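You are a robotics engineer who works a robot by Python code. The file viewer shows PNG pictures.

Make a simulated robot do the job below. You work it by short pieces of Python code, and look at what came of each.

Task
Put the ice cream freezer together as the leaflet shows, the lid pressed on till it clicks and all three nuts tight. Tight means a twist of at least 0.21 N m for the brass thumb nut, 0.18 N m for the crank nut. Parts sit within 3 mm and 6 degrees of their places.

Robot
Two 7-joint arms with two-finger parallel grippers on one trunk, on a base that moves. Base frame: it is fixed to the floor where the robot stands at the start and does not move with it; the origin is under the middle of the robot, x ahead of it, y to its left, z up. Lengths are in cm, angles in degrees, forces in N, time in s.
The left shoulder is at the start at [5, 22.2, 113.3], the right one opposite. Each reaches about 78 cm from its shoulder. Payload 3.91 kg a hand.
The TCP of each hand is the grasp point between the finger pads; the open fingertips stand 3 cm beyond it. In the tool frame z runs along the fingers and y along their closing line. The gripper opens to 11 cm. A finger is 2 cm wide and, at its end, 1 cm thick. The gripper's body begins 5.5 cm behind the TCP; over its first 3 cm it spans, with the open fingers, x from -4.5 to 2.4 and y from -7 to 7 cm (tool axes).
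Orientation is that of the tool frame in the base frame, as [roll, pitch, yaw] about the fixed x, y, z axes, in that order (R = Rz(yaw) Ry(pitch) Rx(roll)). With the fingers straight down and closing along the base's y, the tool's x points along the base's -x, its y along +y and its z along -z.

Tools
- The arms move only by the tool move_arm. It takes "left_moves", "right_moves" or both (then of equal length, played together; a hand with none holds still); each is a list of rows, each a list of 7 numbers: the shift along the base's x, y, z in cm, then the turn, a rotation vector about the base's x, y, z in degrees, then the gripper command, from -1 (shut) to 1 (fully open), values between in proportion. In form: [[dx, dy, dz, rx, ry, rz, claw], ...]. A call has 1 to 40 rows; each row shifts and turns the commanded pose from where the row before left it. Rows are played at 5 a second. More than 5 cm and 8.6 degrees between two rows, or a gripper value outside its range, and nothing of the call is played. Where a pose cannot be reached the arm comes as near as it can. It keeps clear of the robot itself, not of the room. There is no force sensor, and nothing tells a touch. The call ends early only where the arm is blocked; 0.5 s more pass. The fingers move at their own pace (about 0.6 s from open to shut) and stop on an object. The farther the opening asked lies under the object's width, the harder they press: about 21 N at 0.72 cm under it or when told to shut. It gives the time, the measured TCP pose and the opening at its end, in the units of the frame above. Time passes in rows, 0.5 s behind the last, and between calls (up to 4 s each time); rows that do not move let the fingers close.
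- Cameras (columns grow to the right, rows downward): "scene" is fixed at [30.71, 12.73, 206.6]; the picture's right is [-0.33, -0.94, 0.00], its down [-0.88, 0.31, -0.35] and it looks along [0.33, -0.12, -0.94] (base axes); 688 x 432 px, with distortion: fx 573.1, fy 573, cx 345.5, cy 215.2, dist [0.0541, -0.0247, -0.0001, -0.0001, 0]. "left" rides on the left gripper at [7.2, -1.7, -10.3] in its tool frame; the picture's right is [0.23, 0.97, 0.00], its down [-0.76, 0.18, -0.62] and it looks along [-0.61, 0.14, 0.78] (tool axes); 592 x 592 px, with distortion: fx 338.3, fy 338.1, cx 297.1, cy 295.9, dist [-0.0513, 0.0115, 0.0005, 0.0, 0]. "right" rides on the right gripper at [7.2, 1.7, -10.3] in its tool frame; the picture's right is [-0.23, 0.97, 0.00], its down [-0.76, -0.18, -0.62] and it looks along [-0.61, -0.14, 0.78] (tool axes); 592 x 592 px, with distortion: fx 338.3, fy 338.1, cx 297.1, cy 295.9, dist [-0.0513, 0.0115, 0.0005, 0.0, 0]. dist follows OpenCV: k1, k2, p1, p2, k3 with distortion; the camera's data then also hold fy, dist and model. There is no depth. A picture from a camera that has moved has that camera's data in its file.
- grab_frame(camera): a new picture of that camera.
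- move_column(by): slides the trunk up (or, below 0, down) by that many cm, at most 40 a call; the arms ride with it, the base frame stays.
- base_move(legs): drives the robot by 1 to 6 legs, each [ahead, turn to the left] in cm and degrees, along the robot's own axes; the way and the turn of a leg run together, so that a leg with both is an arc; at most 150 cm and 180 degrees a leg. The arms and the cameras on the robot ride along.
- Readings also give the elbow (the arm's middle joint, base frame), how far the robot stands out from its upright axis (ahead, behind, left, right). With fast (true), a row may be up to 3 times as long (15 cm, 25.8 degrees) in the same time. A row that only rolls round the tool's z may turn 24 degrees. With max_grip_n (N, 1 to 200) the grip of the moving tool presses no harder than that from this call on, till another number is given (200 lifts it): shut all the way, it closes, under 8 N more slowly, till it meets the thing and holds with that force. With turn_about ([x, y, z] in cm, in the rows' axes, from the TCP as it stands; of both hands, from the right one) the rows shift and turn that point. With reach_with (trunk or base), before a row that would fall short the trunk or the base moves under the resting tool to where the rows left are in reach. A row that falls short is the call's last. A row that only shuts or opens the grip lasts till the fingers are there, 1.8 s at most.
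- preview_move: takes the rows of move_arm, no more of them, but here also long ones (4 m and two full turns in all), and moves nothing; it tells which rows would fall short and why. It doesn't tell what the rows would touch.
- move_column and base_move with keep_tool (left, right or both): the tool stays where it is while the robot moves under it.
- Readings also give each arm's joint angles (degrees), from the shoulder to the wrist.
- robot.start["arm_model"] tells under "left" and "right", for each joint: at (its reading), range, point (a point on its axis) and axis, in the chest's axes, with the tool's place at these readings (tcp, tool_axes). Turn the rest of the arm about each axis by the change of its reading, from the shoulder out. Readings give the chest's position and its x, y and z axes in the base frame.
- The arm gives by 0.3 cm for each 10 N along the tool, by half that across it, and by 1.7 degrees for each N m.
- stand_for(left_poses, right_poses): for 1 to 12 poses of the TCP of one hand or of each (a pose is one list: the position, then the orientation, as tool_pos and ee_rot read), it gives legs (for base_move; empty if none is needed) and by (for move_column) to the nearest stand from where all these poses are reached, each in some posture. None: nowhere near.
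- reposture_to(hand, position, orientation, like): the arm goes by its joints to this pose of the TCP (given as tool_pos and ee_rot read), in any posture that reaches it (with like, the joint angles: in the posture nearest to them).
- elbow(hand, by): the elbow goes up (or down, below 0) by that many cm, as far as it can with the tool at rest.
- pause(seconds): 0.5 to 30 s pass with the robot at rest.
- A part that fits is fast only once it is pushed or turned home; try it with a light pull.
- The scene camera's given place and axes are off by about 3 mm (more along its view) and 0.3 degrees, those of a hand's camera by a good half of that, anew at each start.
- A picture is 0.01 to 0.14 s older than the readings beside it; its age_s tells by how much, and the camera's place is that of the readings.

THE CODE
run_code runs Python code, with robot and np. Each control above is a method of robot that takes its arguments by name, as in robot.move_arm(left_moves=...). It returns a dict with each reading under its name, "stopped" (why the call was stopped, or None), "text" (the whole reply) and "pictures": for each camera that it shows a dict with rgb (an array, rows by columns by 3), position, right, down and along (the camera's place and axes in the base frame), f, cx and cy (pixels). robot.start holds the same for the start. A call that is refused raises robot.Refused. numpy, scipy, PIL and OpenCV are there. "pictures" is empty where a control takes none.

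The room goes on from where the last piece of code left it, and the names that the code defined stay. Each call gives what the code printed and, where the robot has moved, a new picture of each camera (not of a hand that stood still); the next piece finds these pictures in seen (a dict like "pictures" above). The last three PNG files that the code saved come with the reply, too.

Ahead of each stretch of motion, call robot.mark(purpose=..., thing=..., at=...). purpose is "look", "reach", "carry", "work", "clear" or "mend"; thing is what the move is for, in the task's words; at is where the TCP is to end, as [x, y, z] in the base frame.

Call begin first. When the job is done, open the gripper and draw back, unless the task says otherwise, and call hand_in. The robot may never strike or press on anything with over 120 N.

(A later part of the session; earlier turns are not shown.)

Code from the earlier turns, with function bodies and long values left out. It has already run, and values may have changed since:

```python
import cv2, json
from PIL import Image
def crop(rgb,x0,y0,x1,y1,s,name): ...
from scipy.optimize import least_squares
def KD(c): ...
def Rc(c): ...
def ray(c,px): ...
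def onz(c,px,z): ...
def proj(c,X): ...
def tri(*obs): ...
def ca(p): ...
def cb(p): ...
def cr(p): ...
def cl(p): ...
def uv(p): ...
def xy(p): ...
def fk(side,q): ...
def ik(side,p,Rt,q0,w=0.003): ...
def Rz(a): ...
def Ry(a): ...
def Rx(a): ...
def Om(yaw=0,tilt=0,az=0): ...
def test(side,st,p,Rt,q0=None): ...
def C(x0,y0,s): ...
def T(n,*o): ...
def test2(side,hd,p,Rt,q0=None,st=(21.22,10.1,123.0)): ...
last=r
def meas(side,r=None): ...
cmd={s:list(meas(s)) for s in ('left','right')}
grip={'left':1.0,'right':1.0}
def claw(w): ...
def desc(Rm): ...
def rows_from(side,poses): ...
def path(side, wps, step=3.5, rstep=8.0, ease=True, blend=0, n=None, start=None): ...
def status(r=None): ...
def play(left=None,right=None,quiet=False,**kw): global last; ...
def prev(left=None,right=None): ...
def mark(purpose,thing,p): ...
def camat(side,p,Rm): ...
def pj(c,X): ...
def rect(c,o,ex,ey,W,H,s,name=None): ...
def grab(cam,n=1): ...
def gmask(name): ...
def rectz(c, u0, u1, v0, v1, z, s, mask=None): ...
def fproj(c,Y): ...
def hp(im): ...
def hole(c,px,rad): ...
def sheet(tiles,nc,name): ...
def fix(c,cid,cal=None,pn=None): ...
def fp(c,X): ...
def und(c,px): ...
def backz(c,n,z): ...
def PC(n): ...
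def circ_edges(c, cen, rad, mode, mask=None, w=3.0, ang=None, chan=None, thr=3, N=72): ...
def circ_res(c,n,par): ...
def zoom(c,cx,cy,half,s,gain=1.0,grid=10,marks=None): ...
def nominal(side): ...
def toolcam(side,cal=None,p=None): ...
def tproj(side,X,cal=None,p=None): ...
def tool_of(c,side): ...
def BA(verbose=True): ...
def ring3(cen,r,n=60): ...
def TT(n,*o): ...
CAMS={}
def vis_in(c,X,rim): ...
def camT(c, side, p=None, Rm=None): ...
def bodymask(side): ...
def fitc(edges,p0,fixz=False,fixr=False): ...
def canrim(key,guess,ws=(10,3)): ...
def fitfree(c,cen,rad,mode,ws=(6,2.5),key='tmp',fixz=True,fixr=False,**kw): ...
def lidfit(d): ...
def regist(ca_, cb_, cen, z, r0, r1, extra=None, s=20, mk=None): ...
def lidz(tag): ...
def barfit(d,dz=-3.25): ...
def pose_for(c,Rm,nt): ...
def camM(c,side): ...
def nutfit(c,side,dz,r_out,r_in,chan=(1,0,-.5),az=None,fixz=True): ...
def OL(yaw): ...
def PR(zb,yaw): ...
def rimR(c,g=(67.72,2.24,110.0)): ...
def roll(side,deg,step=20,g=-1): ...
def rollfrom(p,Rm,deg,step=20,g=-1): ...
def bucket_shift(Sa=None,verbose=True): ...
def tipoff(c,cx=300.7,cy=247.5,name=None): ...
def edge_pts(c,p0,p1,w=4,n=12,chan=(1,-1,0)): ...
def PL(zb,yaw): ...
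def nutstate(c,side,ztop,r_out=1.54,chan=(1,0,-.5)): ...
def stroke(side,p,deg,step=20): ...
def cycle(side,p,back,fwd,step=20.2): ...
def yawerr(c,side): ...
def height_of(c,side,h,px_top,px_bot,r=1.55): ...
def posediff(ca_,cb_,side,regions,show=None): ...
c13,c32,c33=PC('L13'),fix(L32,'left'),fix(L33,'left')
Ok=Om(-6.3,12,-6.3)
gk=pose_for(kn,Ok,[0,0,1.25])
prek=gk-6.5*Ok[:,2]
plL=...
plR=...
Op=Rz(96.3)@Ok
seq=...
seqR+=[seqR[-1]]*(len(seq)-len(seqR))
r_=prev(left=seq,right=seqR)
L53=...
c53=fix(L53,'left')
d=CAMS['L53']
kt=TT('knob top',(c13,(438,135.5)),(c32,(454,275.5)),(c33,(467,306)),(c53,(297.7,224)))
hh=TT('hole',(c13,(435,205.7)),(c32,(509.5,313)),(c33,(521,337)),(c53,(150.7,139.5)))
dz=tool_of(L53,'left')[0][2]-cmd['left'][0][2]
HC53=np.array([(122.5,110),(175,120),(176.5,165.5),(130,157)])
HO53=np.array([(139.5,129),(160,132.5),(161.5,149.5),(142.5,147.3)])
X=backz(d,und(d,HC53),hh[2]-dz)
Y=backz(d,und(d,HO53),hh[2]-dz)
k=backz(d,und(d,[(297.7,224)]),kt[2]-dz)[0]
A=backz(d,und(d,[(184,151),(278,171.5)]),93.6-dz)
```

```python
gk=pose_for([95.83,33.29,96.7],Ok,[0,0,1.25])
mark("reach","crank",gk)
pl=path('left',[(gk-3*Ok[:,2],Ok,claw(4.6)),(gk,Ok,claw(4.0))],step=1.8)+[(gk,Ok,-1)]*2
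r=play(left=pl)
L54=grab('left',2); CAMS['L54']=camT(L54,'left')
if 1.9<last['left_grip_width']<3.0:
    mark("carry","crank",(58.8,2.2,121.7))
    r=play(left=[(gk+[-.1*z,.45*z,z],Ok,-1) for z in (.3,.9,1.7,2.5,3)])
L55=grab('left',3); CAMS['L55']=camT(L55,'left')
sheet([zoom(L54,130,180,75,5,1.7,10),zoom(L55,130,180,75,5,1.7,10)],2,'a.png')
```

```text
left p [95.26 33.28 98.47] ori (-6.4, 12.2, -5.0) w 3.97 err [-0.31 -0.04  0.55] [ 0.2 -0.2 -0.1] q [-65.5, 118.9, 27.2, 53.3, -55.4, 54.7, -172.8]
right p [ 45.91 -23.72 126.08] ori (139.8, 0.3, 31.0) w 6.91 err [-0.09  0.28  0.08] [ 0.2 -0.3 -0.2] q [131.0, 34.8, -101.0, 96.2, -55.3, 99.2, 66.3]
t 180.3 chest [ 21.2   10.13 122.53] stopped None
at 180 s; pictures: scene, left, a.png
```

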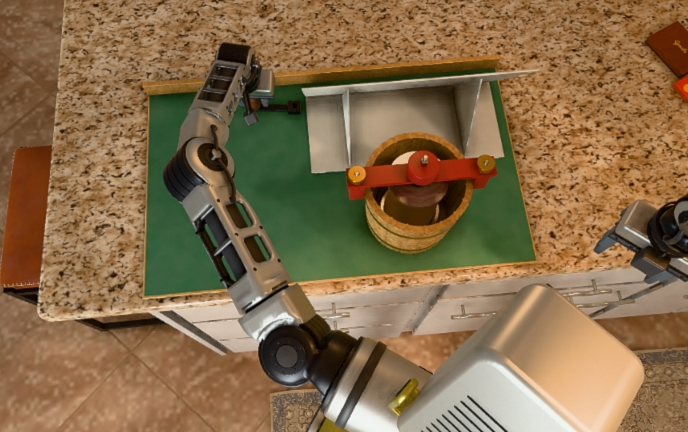

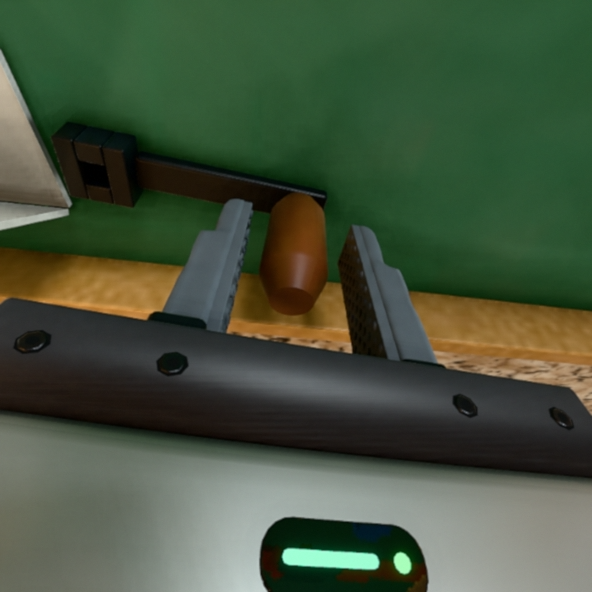

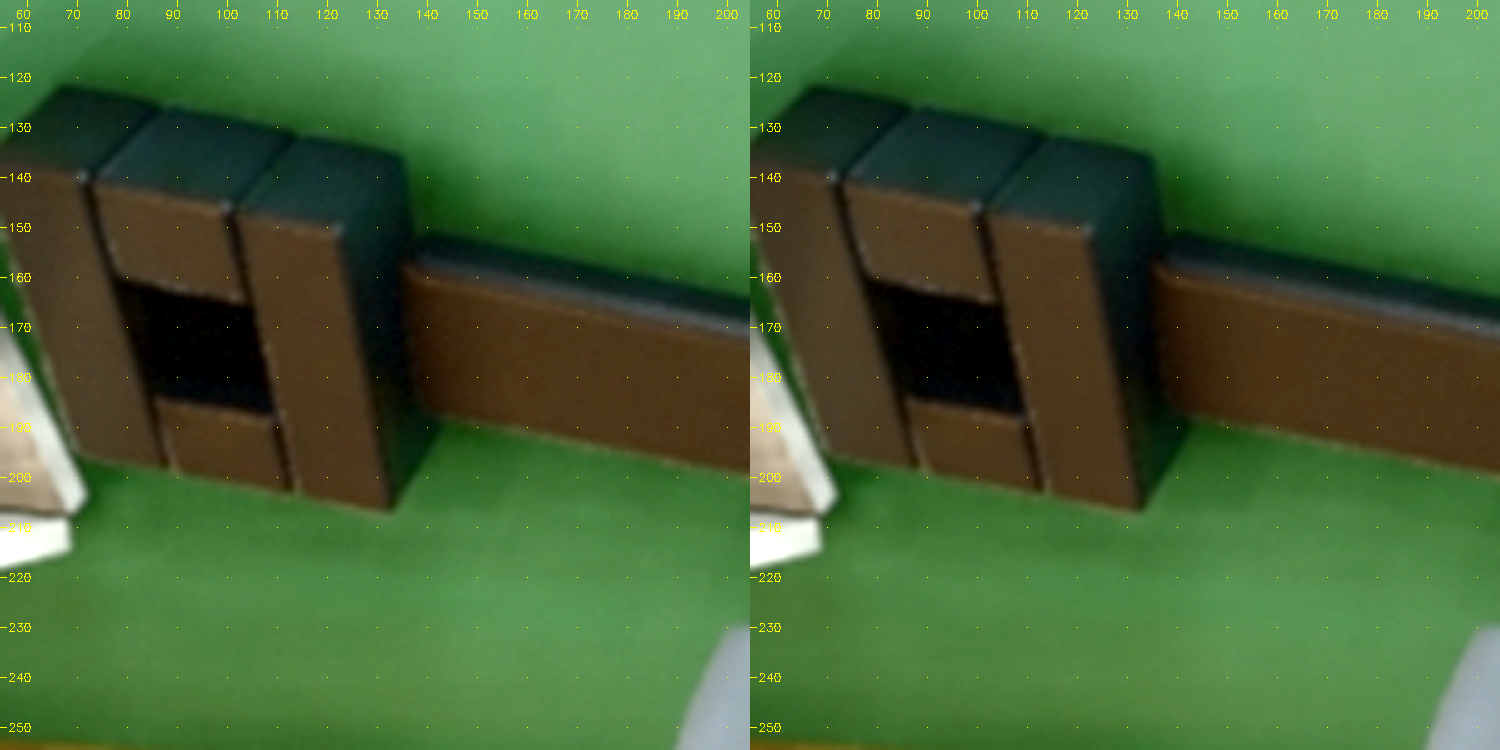

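```python
print(last['text']); print(pl[:5] and [p_[0] for p_ in pl], gk); print(tool_of(L55,'left')[0],desc(tool_of(L55,'left')[1]))
d=camM(L55,'left'); print('knob (measured pose)',backz(d,und(d,[(291.5,301)]),99.3), backz(fix(L55,'left'),und(L55,[(291.5,301)]),99.3))
```

```text
t: 180.3
left_tool_pos: [100.53, 8.72, 98.47]
left_ee_rot: [179.8, 12.2, 159.3]
left_grip_width: 3.97
left_joint angles: [-65.5, 118.9, 27.2, 53.3, -55.4, 54.7, -172.8]
left_elbow: [72.1, 21.18, 127.35]
left hand out of reach, approached as far as the arm can: row 6 (row 6: joint 1, 7 at its end (1 is at the shoulder); short by 0.6 cm and 0.0 degrees)
right_tool_pos: [38.63, -34.32, 126.08]
right_ee_rot: [-179.7, -0.1, -54.5]
right_grip_width: 6.91
right_joint angles: [131.0, 34.8, -101.0, 96.2, -55.3, 99.2, 66.3]
right_elbow: [10.69, -38.58, 139.4]
left joints allow a turn about the tool's z of: [0.0, -360.0]
trunk travel left (down, up): [-47.1, 1.1]
robot x, y, heading: [22.98, 4.7, -49.0]
stands out: [51.1, 29.3, 66.9, 44.2]
chest position: [23.05, 4.58, 122.53]
chest axes: [[0.653, -0.7574, 0.0001], [0.7574, 0.653, 0.0], [-0.0001, 0.0, 1.0]]
[array([ 94.19,  33.34, 103.58]), array([ 94.58,  33.36, 102.18]), array([ 94.97,  33.38, 100.77]), array([95.27, 33.35, 99.35]), array([95.48, 33.33, 98.35]), array([95.57, 33.32, 97.92]), array([95.57, 33.32, 97.92]), array([95.57, 33.32, 97.92])] [95.57 33.32 97.92]
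[95.23 33.27 98.5 ] (-6.5, 12.2, -6.0)
knob (measured pose) [[95.66 33.16 99.3 ]] [[95.66 33.16 99.3 ]]
at 180 s; pictures: none, as the robot has not moved
```

```python
_play=play
def play(left=None,right=None,quiet=False,**kw):
    r=_play(left,right,quiet,**kw)
    for ln in r['text'].split('\n'):
        if 'out of reach' in ln or 'short' in ln: print('!!',ln)
    return r
grip['left']=claw(4.0)
r=play(left=[(gk,Ok,-1)])
L54=grab('left',2)
if 1.9<last['left_grip_width']<3.0:
    mark("carry","crank",(58.8,2.2,121.7))
    r=play(left=[(gk+[-.25*z,.45*z,z],Ok,-1) for z in (.6,1.2,2.0,2.8,3.4)])
L55=grab('left',3)
sheet([zoom(L54,130,180,85,4.4,1.7,10),zoom(L55,130,180,85,4.4,1.7,10)],2,'a.png')
```

```text
left p [95.25 33.26 98.48] ori (-6.5, 12.2, -6.0) w 2.5 err [-0.32 -0.06  0.56] [ 0.2 -0.2 -0.2] q [-65.4, 118.9, 27.3, 53.4, -55.5, 54.7, -172.8]
right p [ 45.91 -23.72 126.06] ori (139.8, 0.3, 31.0) w 6.91 err [-0.09  0.28  0.06] [ 0.2 -0.3 -0.2] q [131.0, 34.8, -101.0, 96.2, -55.3, 99.2, 66.3]
t 180.9 chest [ 21.21  10.12 122.53] stopped None
left p [ 94.39  34.87 101.93] ori (-6.5, 12.1, -6.0) w 2.5 err [-0.33  0.03  0.61] [ 0.2 -0.1 -0.2] q [-56.7, 115.7, 24.2, 57.0, -59.6, 58.2, -172.0]
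right p [ 45.95 -23.72 126.04] ori (139.8, 0.3, 31.0) w 6.91 err [-0.05  0.28  0.04] [ 0.2 -0.3 -0.2] q [130.5, 35.1, -101.2, 97.0, -55.8, 98.4, 66.6]
t 182.4 chest [ 21.3   10.08 123.22] stopped None
at 182 s; pictures: scene, left, a.png
```

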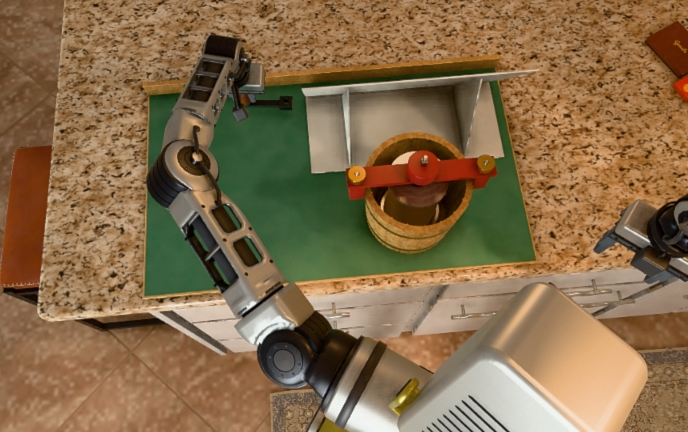

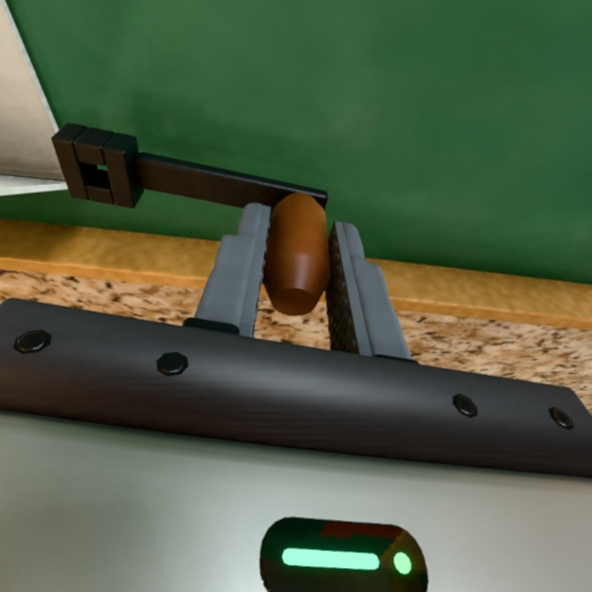

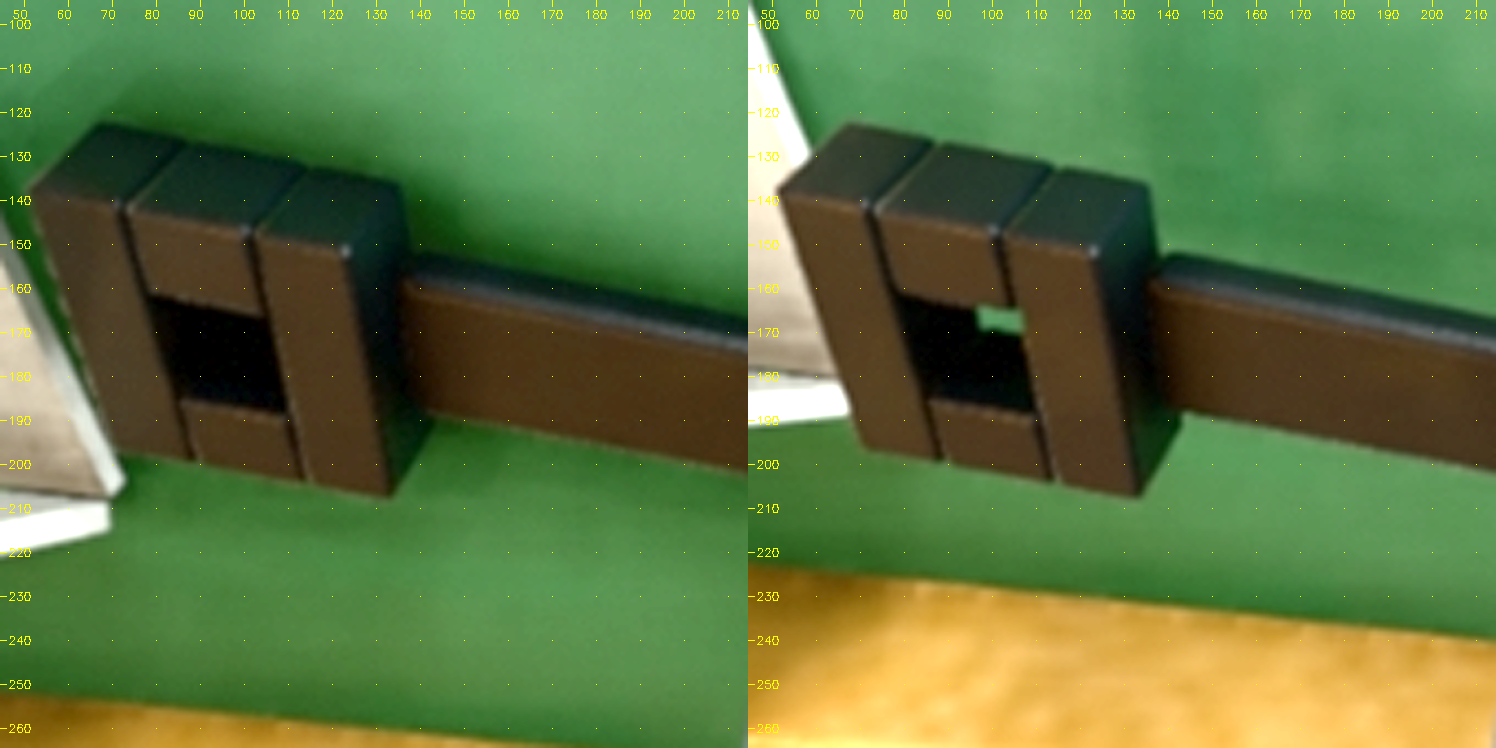

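```python
print(cmd['left'], meas('left'), grip)
```

```text
[array([ 94.72,  34.85, 101.32]), array([[-0.97,  0.11,  0.21],
       [ 0.11,  0.99, -0.02],
       [-0.21,  0.  , -0.98]])] (array([ 94.39,  34.87, 101.93]), array([[-0.97,  0.11,  0.21],
       [ 0.11,  0.99, -0.02],
       [-0.21,  0.  , -0.98]])) {'left': -1, 'right': 0.2727272727272727}
at 182 s; pictures: none, as the robot has not moved
```

```python
S=grab('scene',2); L=grab('left',2)
Image.fromarray(cv2.resize(S['rgb'],None,fx=2,fy=2,interpolation=cv2.INTER_CUBIC)).save('s.png')
Image.fromarray(cv2.resize(L['rgb'],None,fx=2,fy=2,interpolation=cv2.INTER_CUBIC)).save('l.png')
```

```text
at 182 s; pictures: s.png, l.png
```

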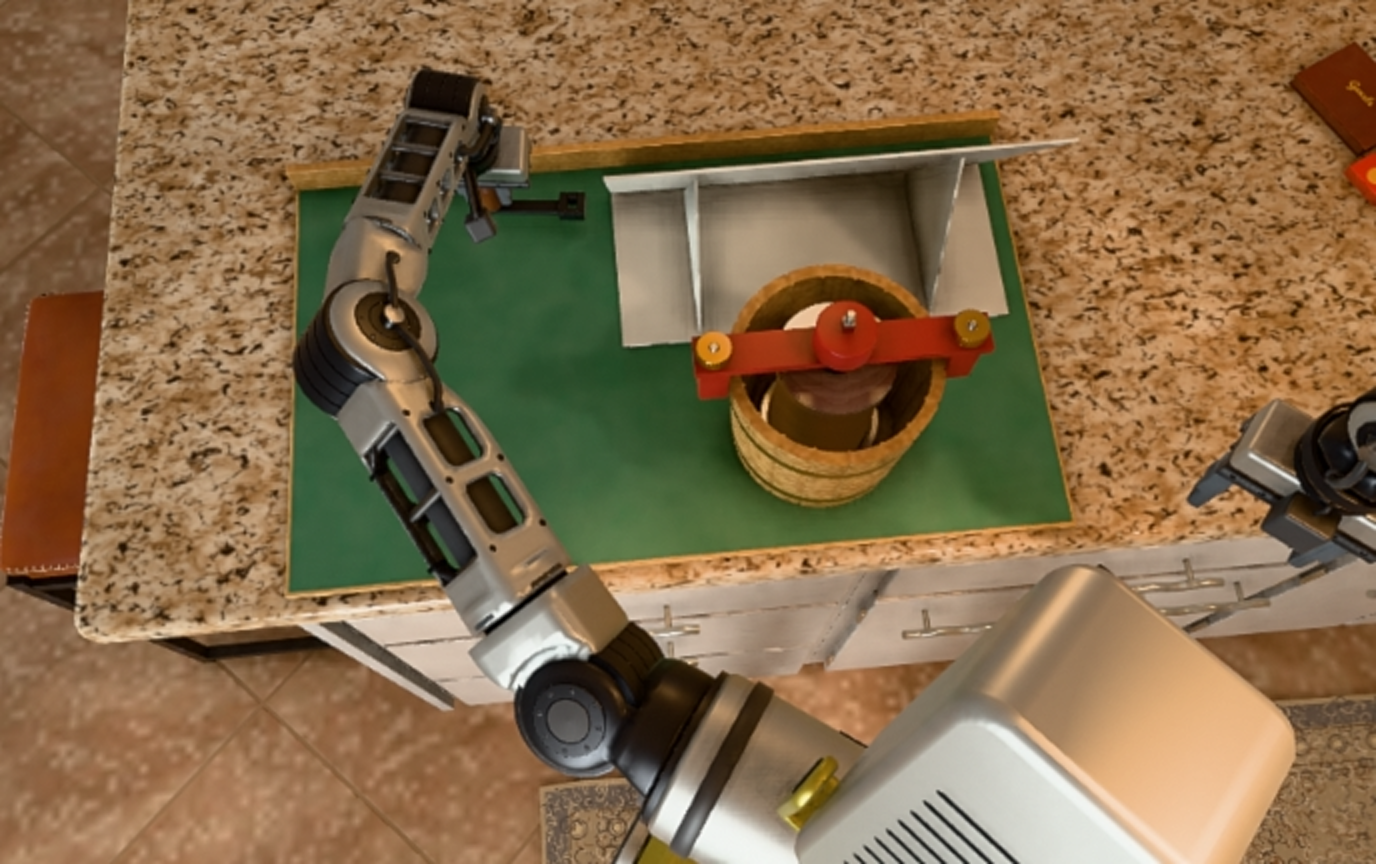

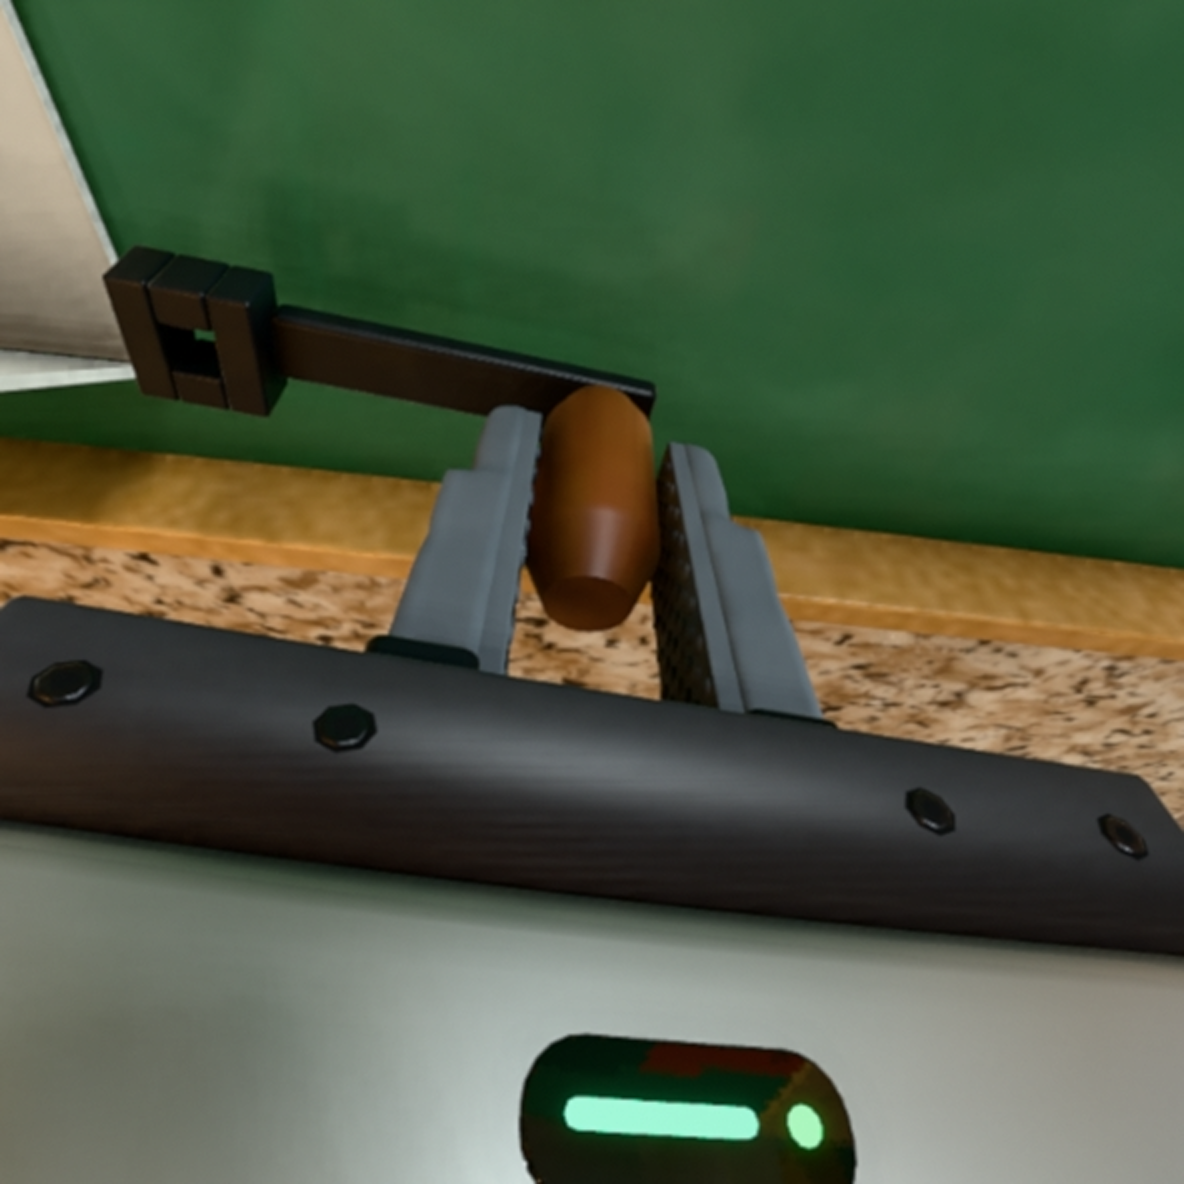

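```python
cmd['left']=[meas('left')[0], Ok]
Op=Rz(96.3)@Ok
W=[((89,36,109),Rz(13)@Ok,None),((77,34.5,119.5),Rz(38)@Ok,None),((65,22,126),Rz(70)@Ok,None),((58.8,5.4,126),Op,None)]
P=path('left',W,step=4.2,rstep=8,blend=1.2)
print(len(P))
hubt=Ok.T@np.array([8.55*np.cos(np.radians(-96.3)),8.55*np.sin(np.radians(-96.3)),-4.0]); print(hubt)
for q,Rq,g in P: print(q.round(1),(q+Rq@hubt).round(1))
r=prev(left=P+path('left',[((58.8,2.2,126),Op,None),((58.8,2.2,122),Op,None)],start=P[-1]))
```

```text
17
[ 0.83 -8.55  3.91]
[ 93.2  35.1 103.5] [92.7 26.6 99.5]
[ 90.8  35.6 106.6] [ 91.1  27.  102.6]
[ 88.2  35.7 109.5] [ 89.4  27.2 105.5]
[ 85.4  35.5 112.2] [ 87.5  27.3 108.2]
[ 82.4  35.2 114.8] [ 85.4  27.2 110.8]
[ 79.5  34.7 117.3] [ 83.3  27.  113.3]
[ 76.7  33.4 119.4] [ 81.3  26.2 115.4]
[ 74.   31.3 121.1] [ 79.5  24.8 117.1]
[ 71.4  28.7 122.5] [ 77.6  22.8 118.5]
[ 68.9  26.  123.9] [ 75.7  20.9 119.9]
[ 66.5  23.2 125.1] [ 73.9  19.  121.1]
[ 64.5  20.  125.8] [ 72.4  16.6 121.8]
[ 62.9  16.5 126. ] [ 71.1  13.9 122. ]
[ 61.6  12.8 126. ] [ 69.9  11.1 122. ]
[ 60.2   9.1 126. ] [ 68.7   8.2 122. ]
[ 59.2   6.5 126. ] [ 67.8   6.2 122. ]
[ 58.8   5.4 126. ] [ 67.4   5.4 122. ]
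every row is in reach
at 182 s; pictures: scene
```

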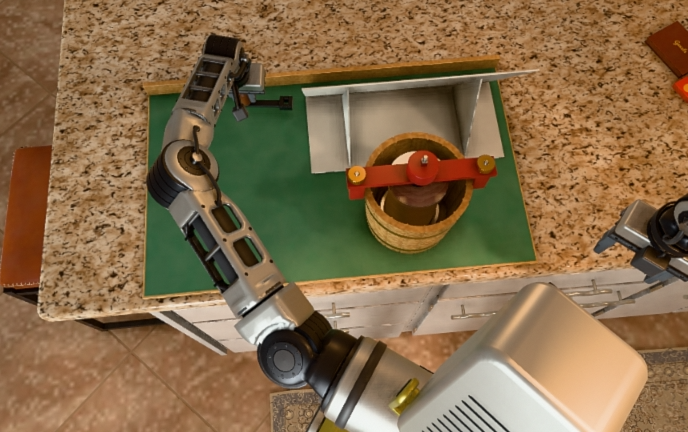

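```python
W=[((89,36.8,109),Rz(13)@Ok,None),((76,36.3,119.5),Rz(38)@Ok,None),((64.5,22,126),Rz(70)@Ok,None),((58.8,5.4,126),Op,None)]
P=path('left',W,step=4.2,rstep=8,blend=1.2)
r=robot.preview_move(left_moves=rows_from('left',P)); print(r['text'])
if 'every row' in r['text']:
    mark('carry','crank',(58.8,2.2,122.2))
    r=play(left=P)
    L56=grab('left',3); print(meas('left'),cmd['left'])
    Image.fromarray(cv2.resize(L56['rgb'],None,fx=2,fy=2,interpolation=cv2.INTER_CUBIC)).save('l.png')
```

```text
left hand would fall short: row 7, 8, 9, 10, 11, 12, 13, 14, 15 (row 7: joint 1, 6 at its end (1 is at the shoulder); short by 1.2 cm and 2.0 degrees; another posture of the arm reaches the last pose; with reach_with the robot looks for a place from which the rows are in reach)
at 182 s; pictures: scene
```

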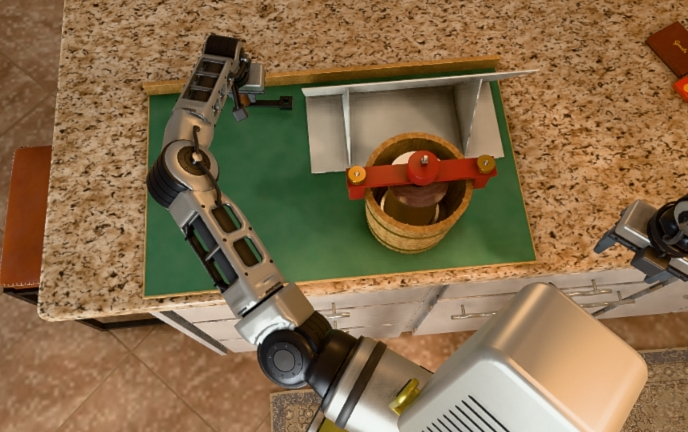

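```python
def clear_leaf(P):
    best=9
    for i in range(len(P)-1):
        for t in np.linspace(0,1,5):
            h=(1-t)*(P[i][0]+P[i][1]@hubt)+t*(P[i+1][0]+P[i+1][1]@hubt)
            du=max(78.4+3.8*np.clip((h[2]-1.4-93)/27,0,1)-h[0],0); dv=max(h[1]-22.2,0); dz=max(h[2]-1.4-120,0)
            best=min(best,np.linalg.norm([du,dv,dz])-1.9)
    return round(best,2)
cands=[]
for a,b,c_ in [(((88,36,107),18),((74,33.5,116),48),((64,20,125.5),76)),(((88,35.5,107),22),((75,33,117),55),((64,20,125.5),80)),(((88,36,108),15),((74,33.5,118),42),((64,20,126),72))]:
    W=[(a[0],Rz(a[1])@Ok,None),(b[0],Rz(b[1])@Ok,None),(c_[0],Rz(c_[1])@Ok,None),((58.8,5.4,126),Op,None)]
    P=path('left',W,step=4.2,rstep=8,blend=1.2)
    r=robot.preview_move(left_moves=rows_from('left',P+path('left',[((58.8,2.2,126),Op,None),((58.8,2.2,122),Op,None)],start=P[-1]))); print(len(P),clear_leaf(P),r['text']); cands.append(P)
```

```text
17 1.96 every row is in reach
17 1.36 every row is in reach
16 1.97 left hand would fall short: row 7, 8, 9, 10, 11, 12, 13 (row 7: joint 1, 6 at its end (1 is at the shoulder); short by 1.0 cm and 2.0 degrees; another posture of the arm reaches the last pose; with reach_with the robot looks for a place from which the rows are in reach)
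at 182 s; pictures: scene
```

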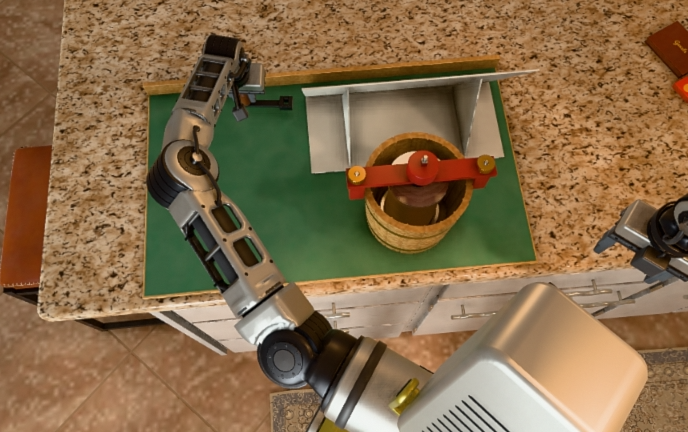

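```python
P=cands[0]
mark('carry','crank',(58.8,2.2,122.2))
r=play(left=P)
L56=grab('left',3); print(meas('left'),cmd['left'])
Image.fromarray(cv2.resize(L56['rgb'],None,fx=2,fy=2,interpolation=cv2.INTER_CUBIC)).save('l.png')
```

```text
left p [ 58.72   5.33 125.87] ori (90.0, 12.1, 90.0) w 2.5 err [-0.08 -0.07 -0.13] [0.1 0.1 0. ] q [-27.8, 146.7, 55.0, 106.6, -41.5, 97.2, -0.4]
right p [ 45.96 -23.71 126.05] ori (139.8, 0.3, 31.0) w 6.91 err [-0.04  0.29  0.05] [ 0.2 -0.3 -0.2] q [130.5, 35.1, -101.3, 97.1, -55.9, 98.4, 66.6]
t 186.5 chest [ 21.3   10.07 123.26] stopped None
(array([ 58.72,   5.33, 125.87]), array([[ 0.  , -1.  , -0.  ],
       [-0.98, -0.  ,  0.21],
       [-0.21,  0.  , -0.98]])) [array([ 58.8,   5.4, 126. ]), array([[-0.  , -1.  ,  0.  ],
       [-0.98,  0.  ,  0.21],
       [-0.21,  0.  , -0.98]])]
at 186 s; pictures: scene, left, l.png
```

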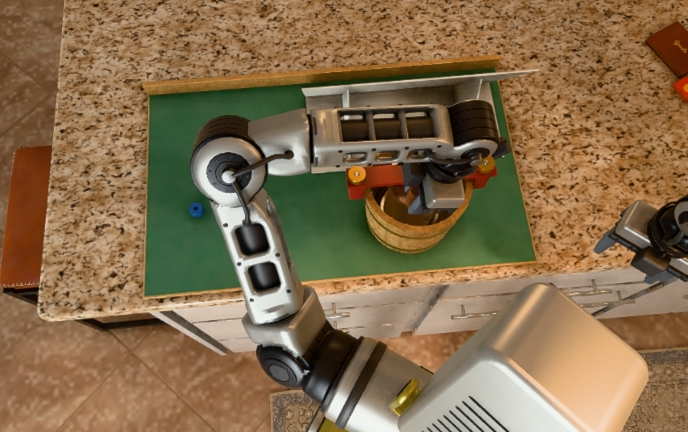

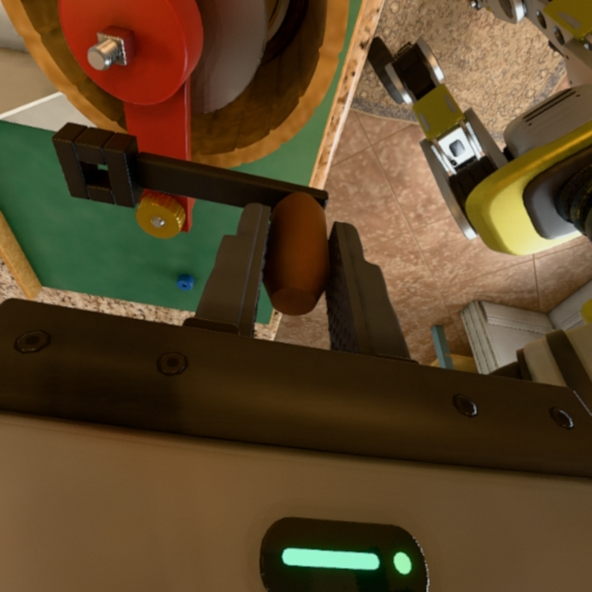

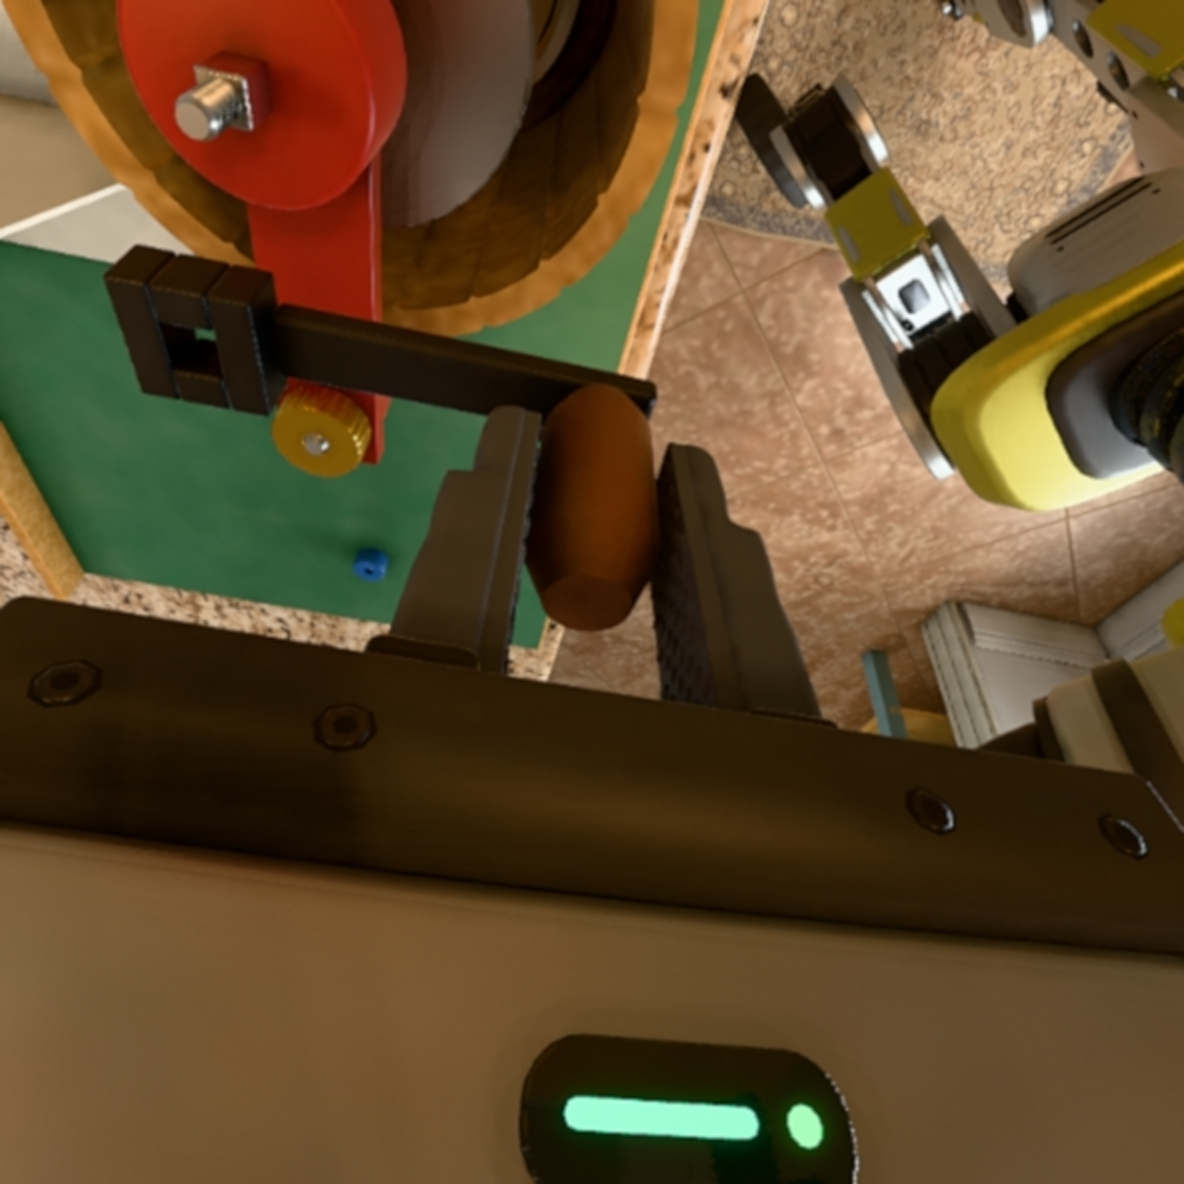

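```python
L56=grab('left',6)
sheet([zoom(L56,110,50,35,11,gain=1.2),zoom(L56,97,166,55,7,gain=3.5)],2,'z.png')
d=camM(L56,'left')
print(uv(d['position']))
print(fp(d,[[67.4,2.43,119.3],[67.4,2.43,116.83],[67.4,13.7,115.46]]))
```

```text
[ 60.26  -3.11 133.88]
[[101.27  59.85]
 [125.82  42.28]
 [157.28 223.44]]
at 186 s; pictures: z.png
```

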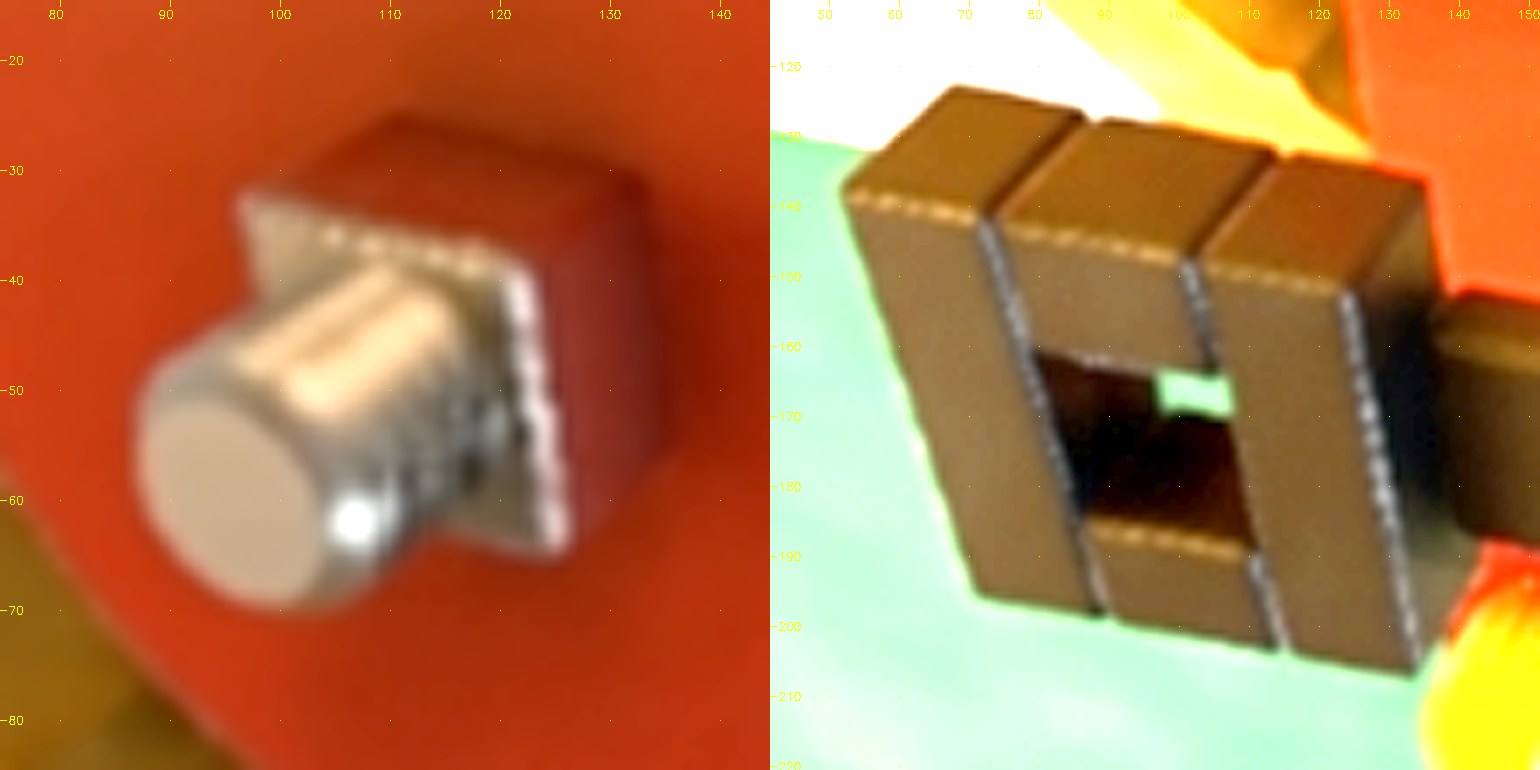

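```python
d=camM(L56,'left'); pm,Rmm=meas('left')
h,e,ed=fitfree(d,[67.5,2.3,116.83],2.7,-1,chan=(1,-.7,-.3),ws=(10,3),thr=3); print('housing',h,e,len(ed))
def boxfit(d,top,bot,idx_t,idx_b,zfix,x0,which='bot'):
    sg=np.array([[1,-1],[-1,-1],[-1,1],[1,1]])
    def pts(x):
        cu,cv,a,yaw,H=x[:5]; R2=Rz(yaw)[:2,:2]; C=np.array([cu,cv])+(sg*a/2)@R2.T
        zb=zfix if which=='bot' else zfix-H
        return np.c_[C,np.full(4,zb+H)],np.c_[C,np.full(4,zb)]
    def f(x):
        T,B=pts(x); return np.r_[(fp(d,T[idx_t])-top).ravel(),(fp(d,B[idx_b])-bot).ravel()]
    r_=least_squares(f,x0); print(r_.x.round(3),r_.fun.round(1)); return r_.x
xs=boxfit(d,np.array([(96,32),(123.2,38.5),(126.3,65.5)]),np.array([(111,24.7),(133,30.3),(135.5,55)]),[0,1,2],[0,1,2],116.83,[67.5,2.3,1,0,1.2])
for zt in (121.7,121.85,122.0):
    xh=boxfit(d,np.array([(51.3,137.3),(124.7,151.3),(134,207.7),(70.7,196)]),np.array([(67.5,122.3),(135.7,135.3)]),[0,1,2,3],[0,1],zt,[67.4,5.4,2.7,0,1.4],'top')
for z in (119.2,119.3,119.4,119.5): print(z,backz(d,und(d,[(95.5,60)]),z))
print(backz(d,und(d,[(78.3,160.3),(105.5,164.5),(110.5,189),(86,184.5)]),121.85))
```

```text
housing [ 67.41   2.33 116.83   2.66] 0.13 39
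[67.49  2.39  0.96 -0.32  1.26] [ 1.1  0.1 -1.1 -0.3 -0.8 -0.5 -0.8 -0.2  0.7  0.1  0.8  1. ]
[67.33  6.    2.73  0.45  1.29] [-0.  -0.6 -0.8 -0.1  0.   0.3  0.5  0.2  0.2 -0.3  0.2  0.6]
[67.24  5.89  2.69  0.45  1.27] [-0.  -0.6 -0.8 -0.1  0.   0.3  0.5  0.2  0.2 -0.3  0.2  0.6]
[67.15  5.78  2.66  0.45  1.26] [-0.  -0.6 -0.8 -0.1  0.   0.3  0.5  0.2  0.2 -0.3  0.2  0.6]
119.2 [[ 67.68   2.52 119.2 ]]
119.3 [[ 67.63   2.48 119.3 ]]
119.4 [[ 67.58   2.44 119.4 ]]
119.5 [[ 67.52   2.41 119.5 ]]
[[ 67.8    5.35 121.85]
 [ 66.74   5.29 121.85]
 [ 66.75   6.45 121.85]
 [ 67.76   6.46 121.85]]
at 186 s; pictures: none, as the robot has not moved
```

```python
tgt=np.array([59.03,1.87,125.25])
P=path('left',[(tgt,Op,None)],step=1.4)
r=robot.preview_move(left_moves=rows_from('left',P+path('left',[(tgt-[0,0,3.2],Op,None)],start=P[-1]))); print(r['text'])
if 'every row' in r['text']:
    r=play(left=P)
    L57=grab('left',6); print(meas('left'))
    sheet([zoom(L57,110,140,80,9,gain=1.6)],1,'z.png')
```

```text
every row is in reach
left p [ 59.12   1.78 125.3 ] ori (89.9, 12.0, 91.0) w 2.5 err [ 0.09 -0.09  0.05] [ 0.   0.2 -0.1] q [-47.5, 146.7, 76.2, 101.2, -51.4, 106.0, 10.2]
right p [ 45.95 -23.71 126.04] ori (139.8, 0.3, 31.0) w 6.91 err [-0.05  0.29  0.04] [ 0.2 -0.3 -0.2] q [130.5, 35.1, -101.3, 97.2, -55.9, 98.3, 66.6]
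t 187.9 chest [ 21.21  10.01 123.36] stopped None
(array([ 59.12,   1.78, 125.3 ]), array([[-0.  , -1.  , -0.  ],
       [-0.98,  0.  ,  0.21],
       [-0.21,  0.  , -0.98]]))
at 188 s; pictures: scene, left, z.png
```

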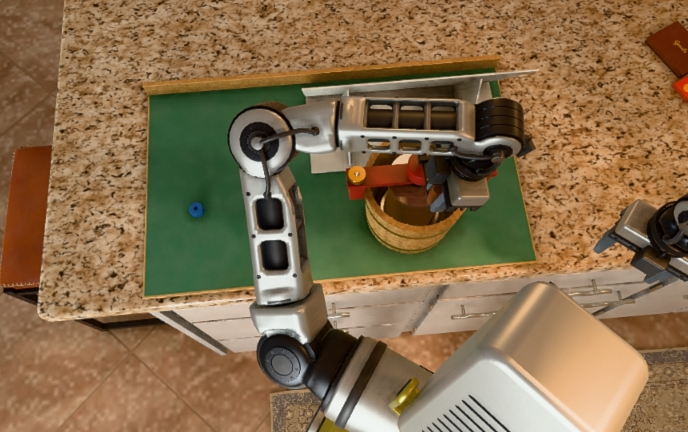

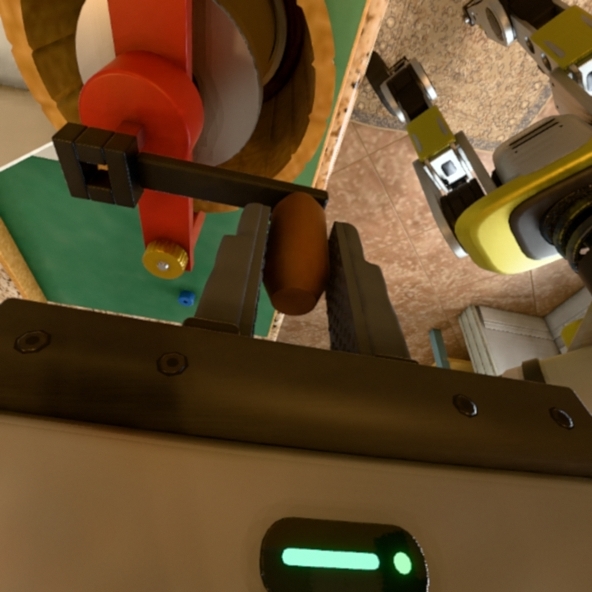

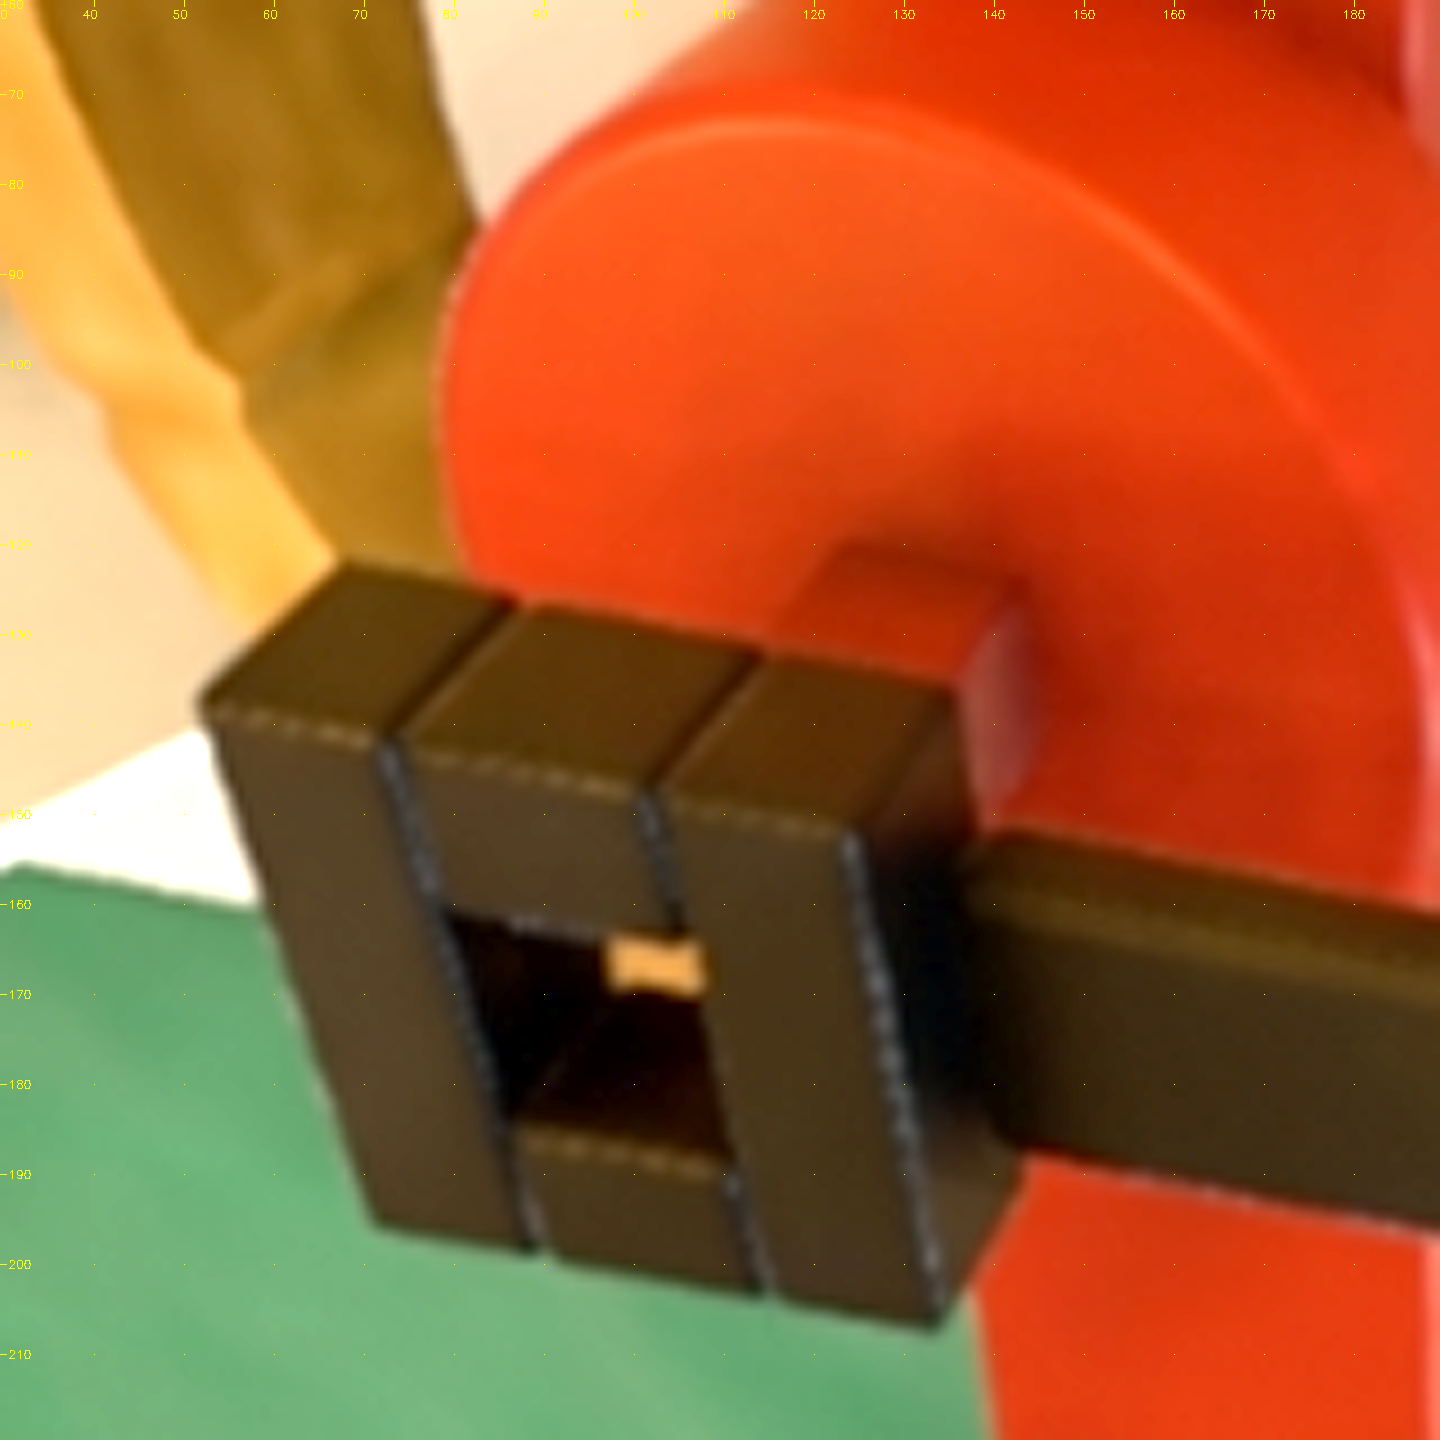

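```python
d=camM(L57,'left'); pm,Rmm=meas('left')
xh=boxfit(d,np.array([(51.3,137.3),(124.7,151.3),(134,207.7),(70.7,196)]),np.array([(67.5,121.8),(135.7,135.3)]),[0,1,2,3],[0,1],pm[2]-4.02,[67.4,5.4,2.7,0,1.4],'top')
B=backz(d,und(d,[(123,119.3),(144,124)]),116.83); print(B, B.mean(0)+[0,.5,0])
d6=camT(L56,'left',[58.72,5.33,125.87],Rz(0)@Op); B=backz(d6,und(d6,[(111,24.7),(133,30.3)]),116.83); print(B, B.mean(0)+[0,.5,0])
def sq(c,a,z): return [[c[0]+sx*a/2,c[1]+sy*a/2,z] for sx,sy in ((1,-1),(-1,-1),(-1,1),(1,1))]
def ringp(c,r,z): t=np.radians(np.arange(0,360,10)); return np.c_[c[0]+r*np.cos(t),c[1]+r*np.sin(t),0*t+z]
c0=(67.49,2.39)
mk=np.vstack([fp(d,sq(c0,1,116.83)),fp(d,ringp(c0,2.7,116.83))])
mk6=np.vstack([fp(d6,sq(c0,1,116.83)),fp(d6,sq(c0,1,118.05)),fp(d6,ringp(c0,2.7,116.83)),fp(d6,ringp(c0,.4,119.45))])
sheet([zoom(L57,130,135,75,5,gain=1.2,marks=mk),zoom(L56,130,50,75,5,gain=1.2,marks=mk6)],2,'z.png')
```

```text
[67.62  2.31  2.69  0.31  1.28] [-0.1 -0.7 -0.7 -0.2 -0.1  0.3  0.4  0.2  0.3  0.   0.3  0.5]
[[ 68.15   2.04 116.83]
 [ 67.15   2.05 116.83]] [ 67.65   2.55 116.83]
[[ 67.95   1.89 116.83]
 [ 67.05   1.9  116.83]] [ 67.5    2.4  116.83]
at 188 s; pictures: z.png
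```

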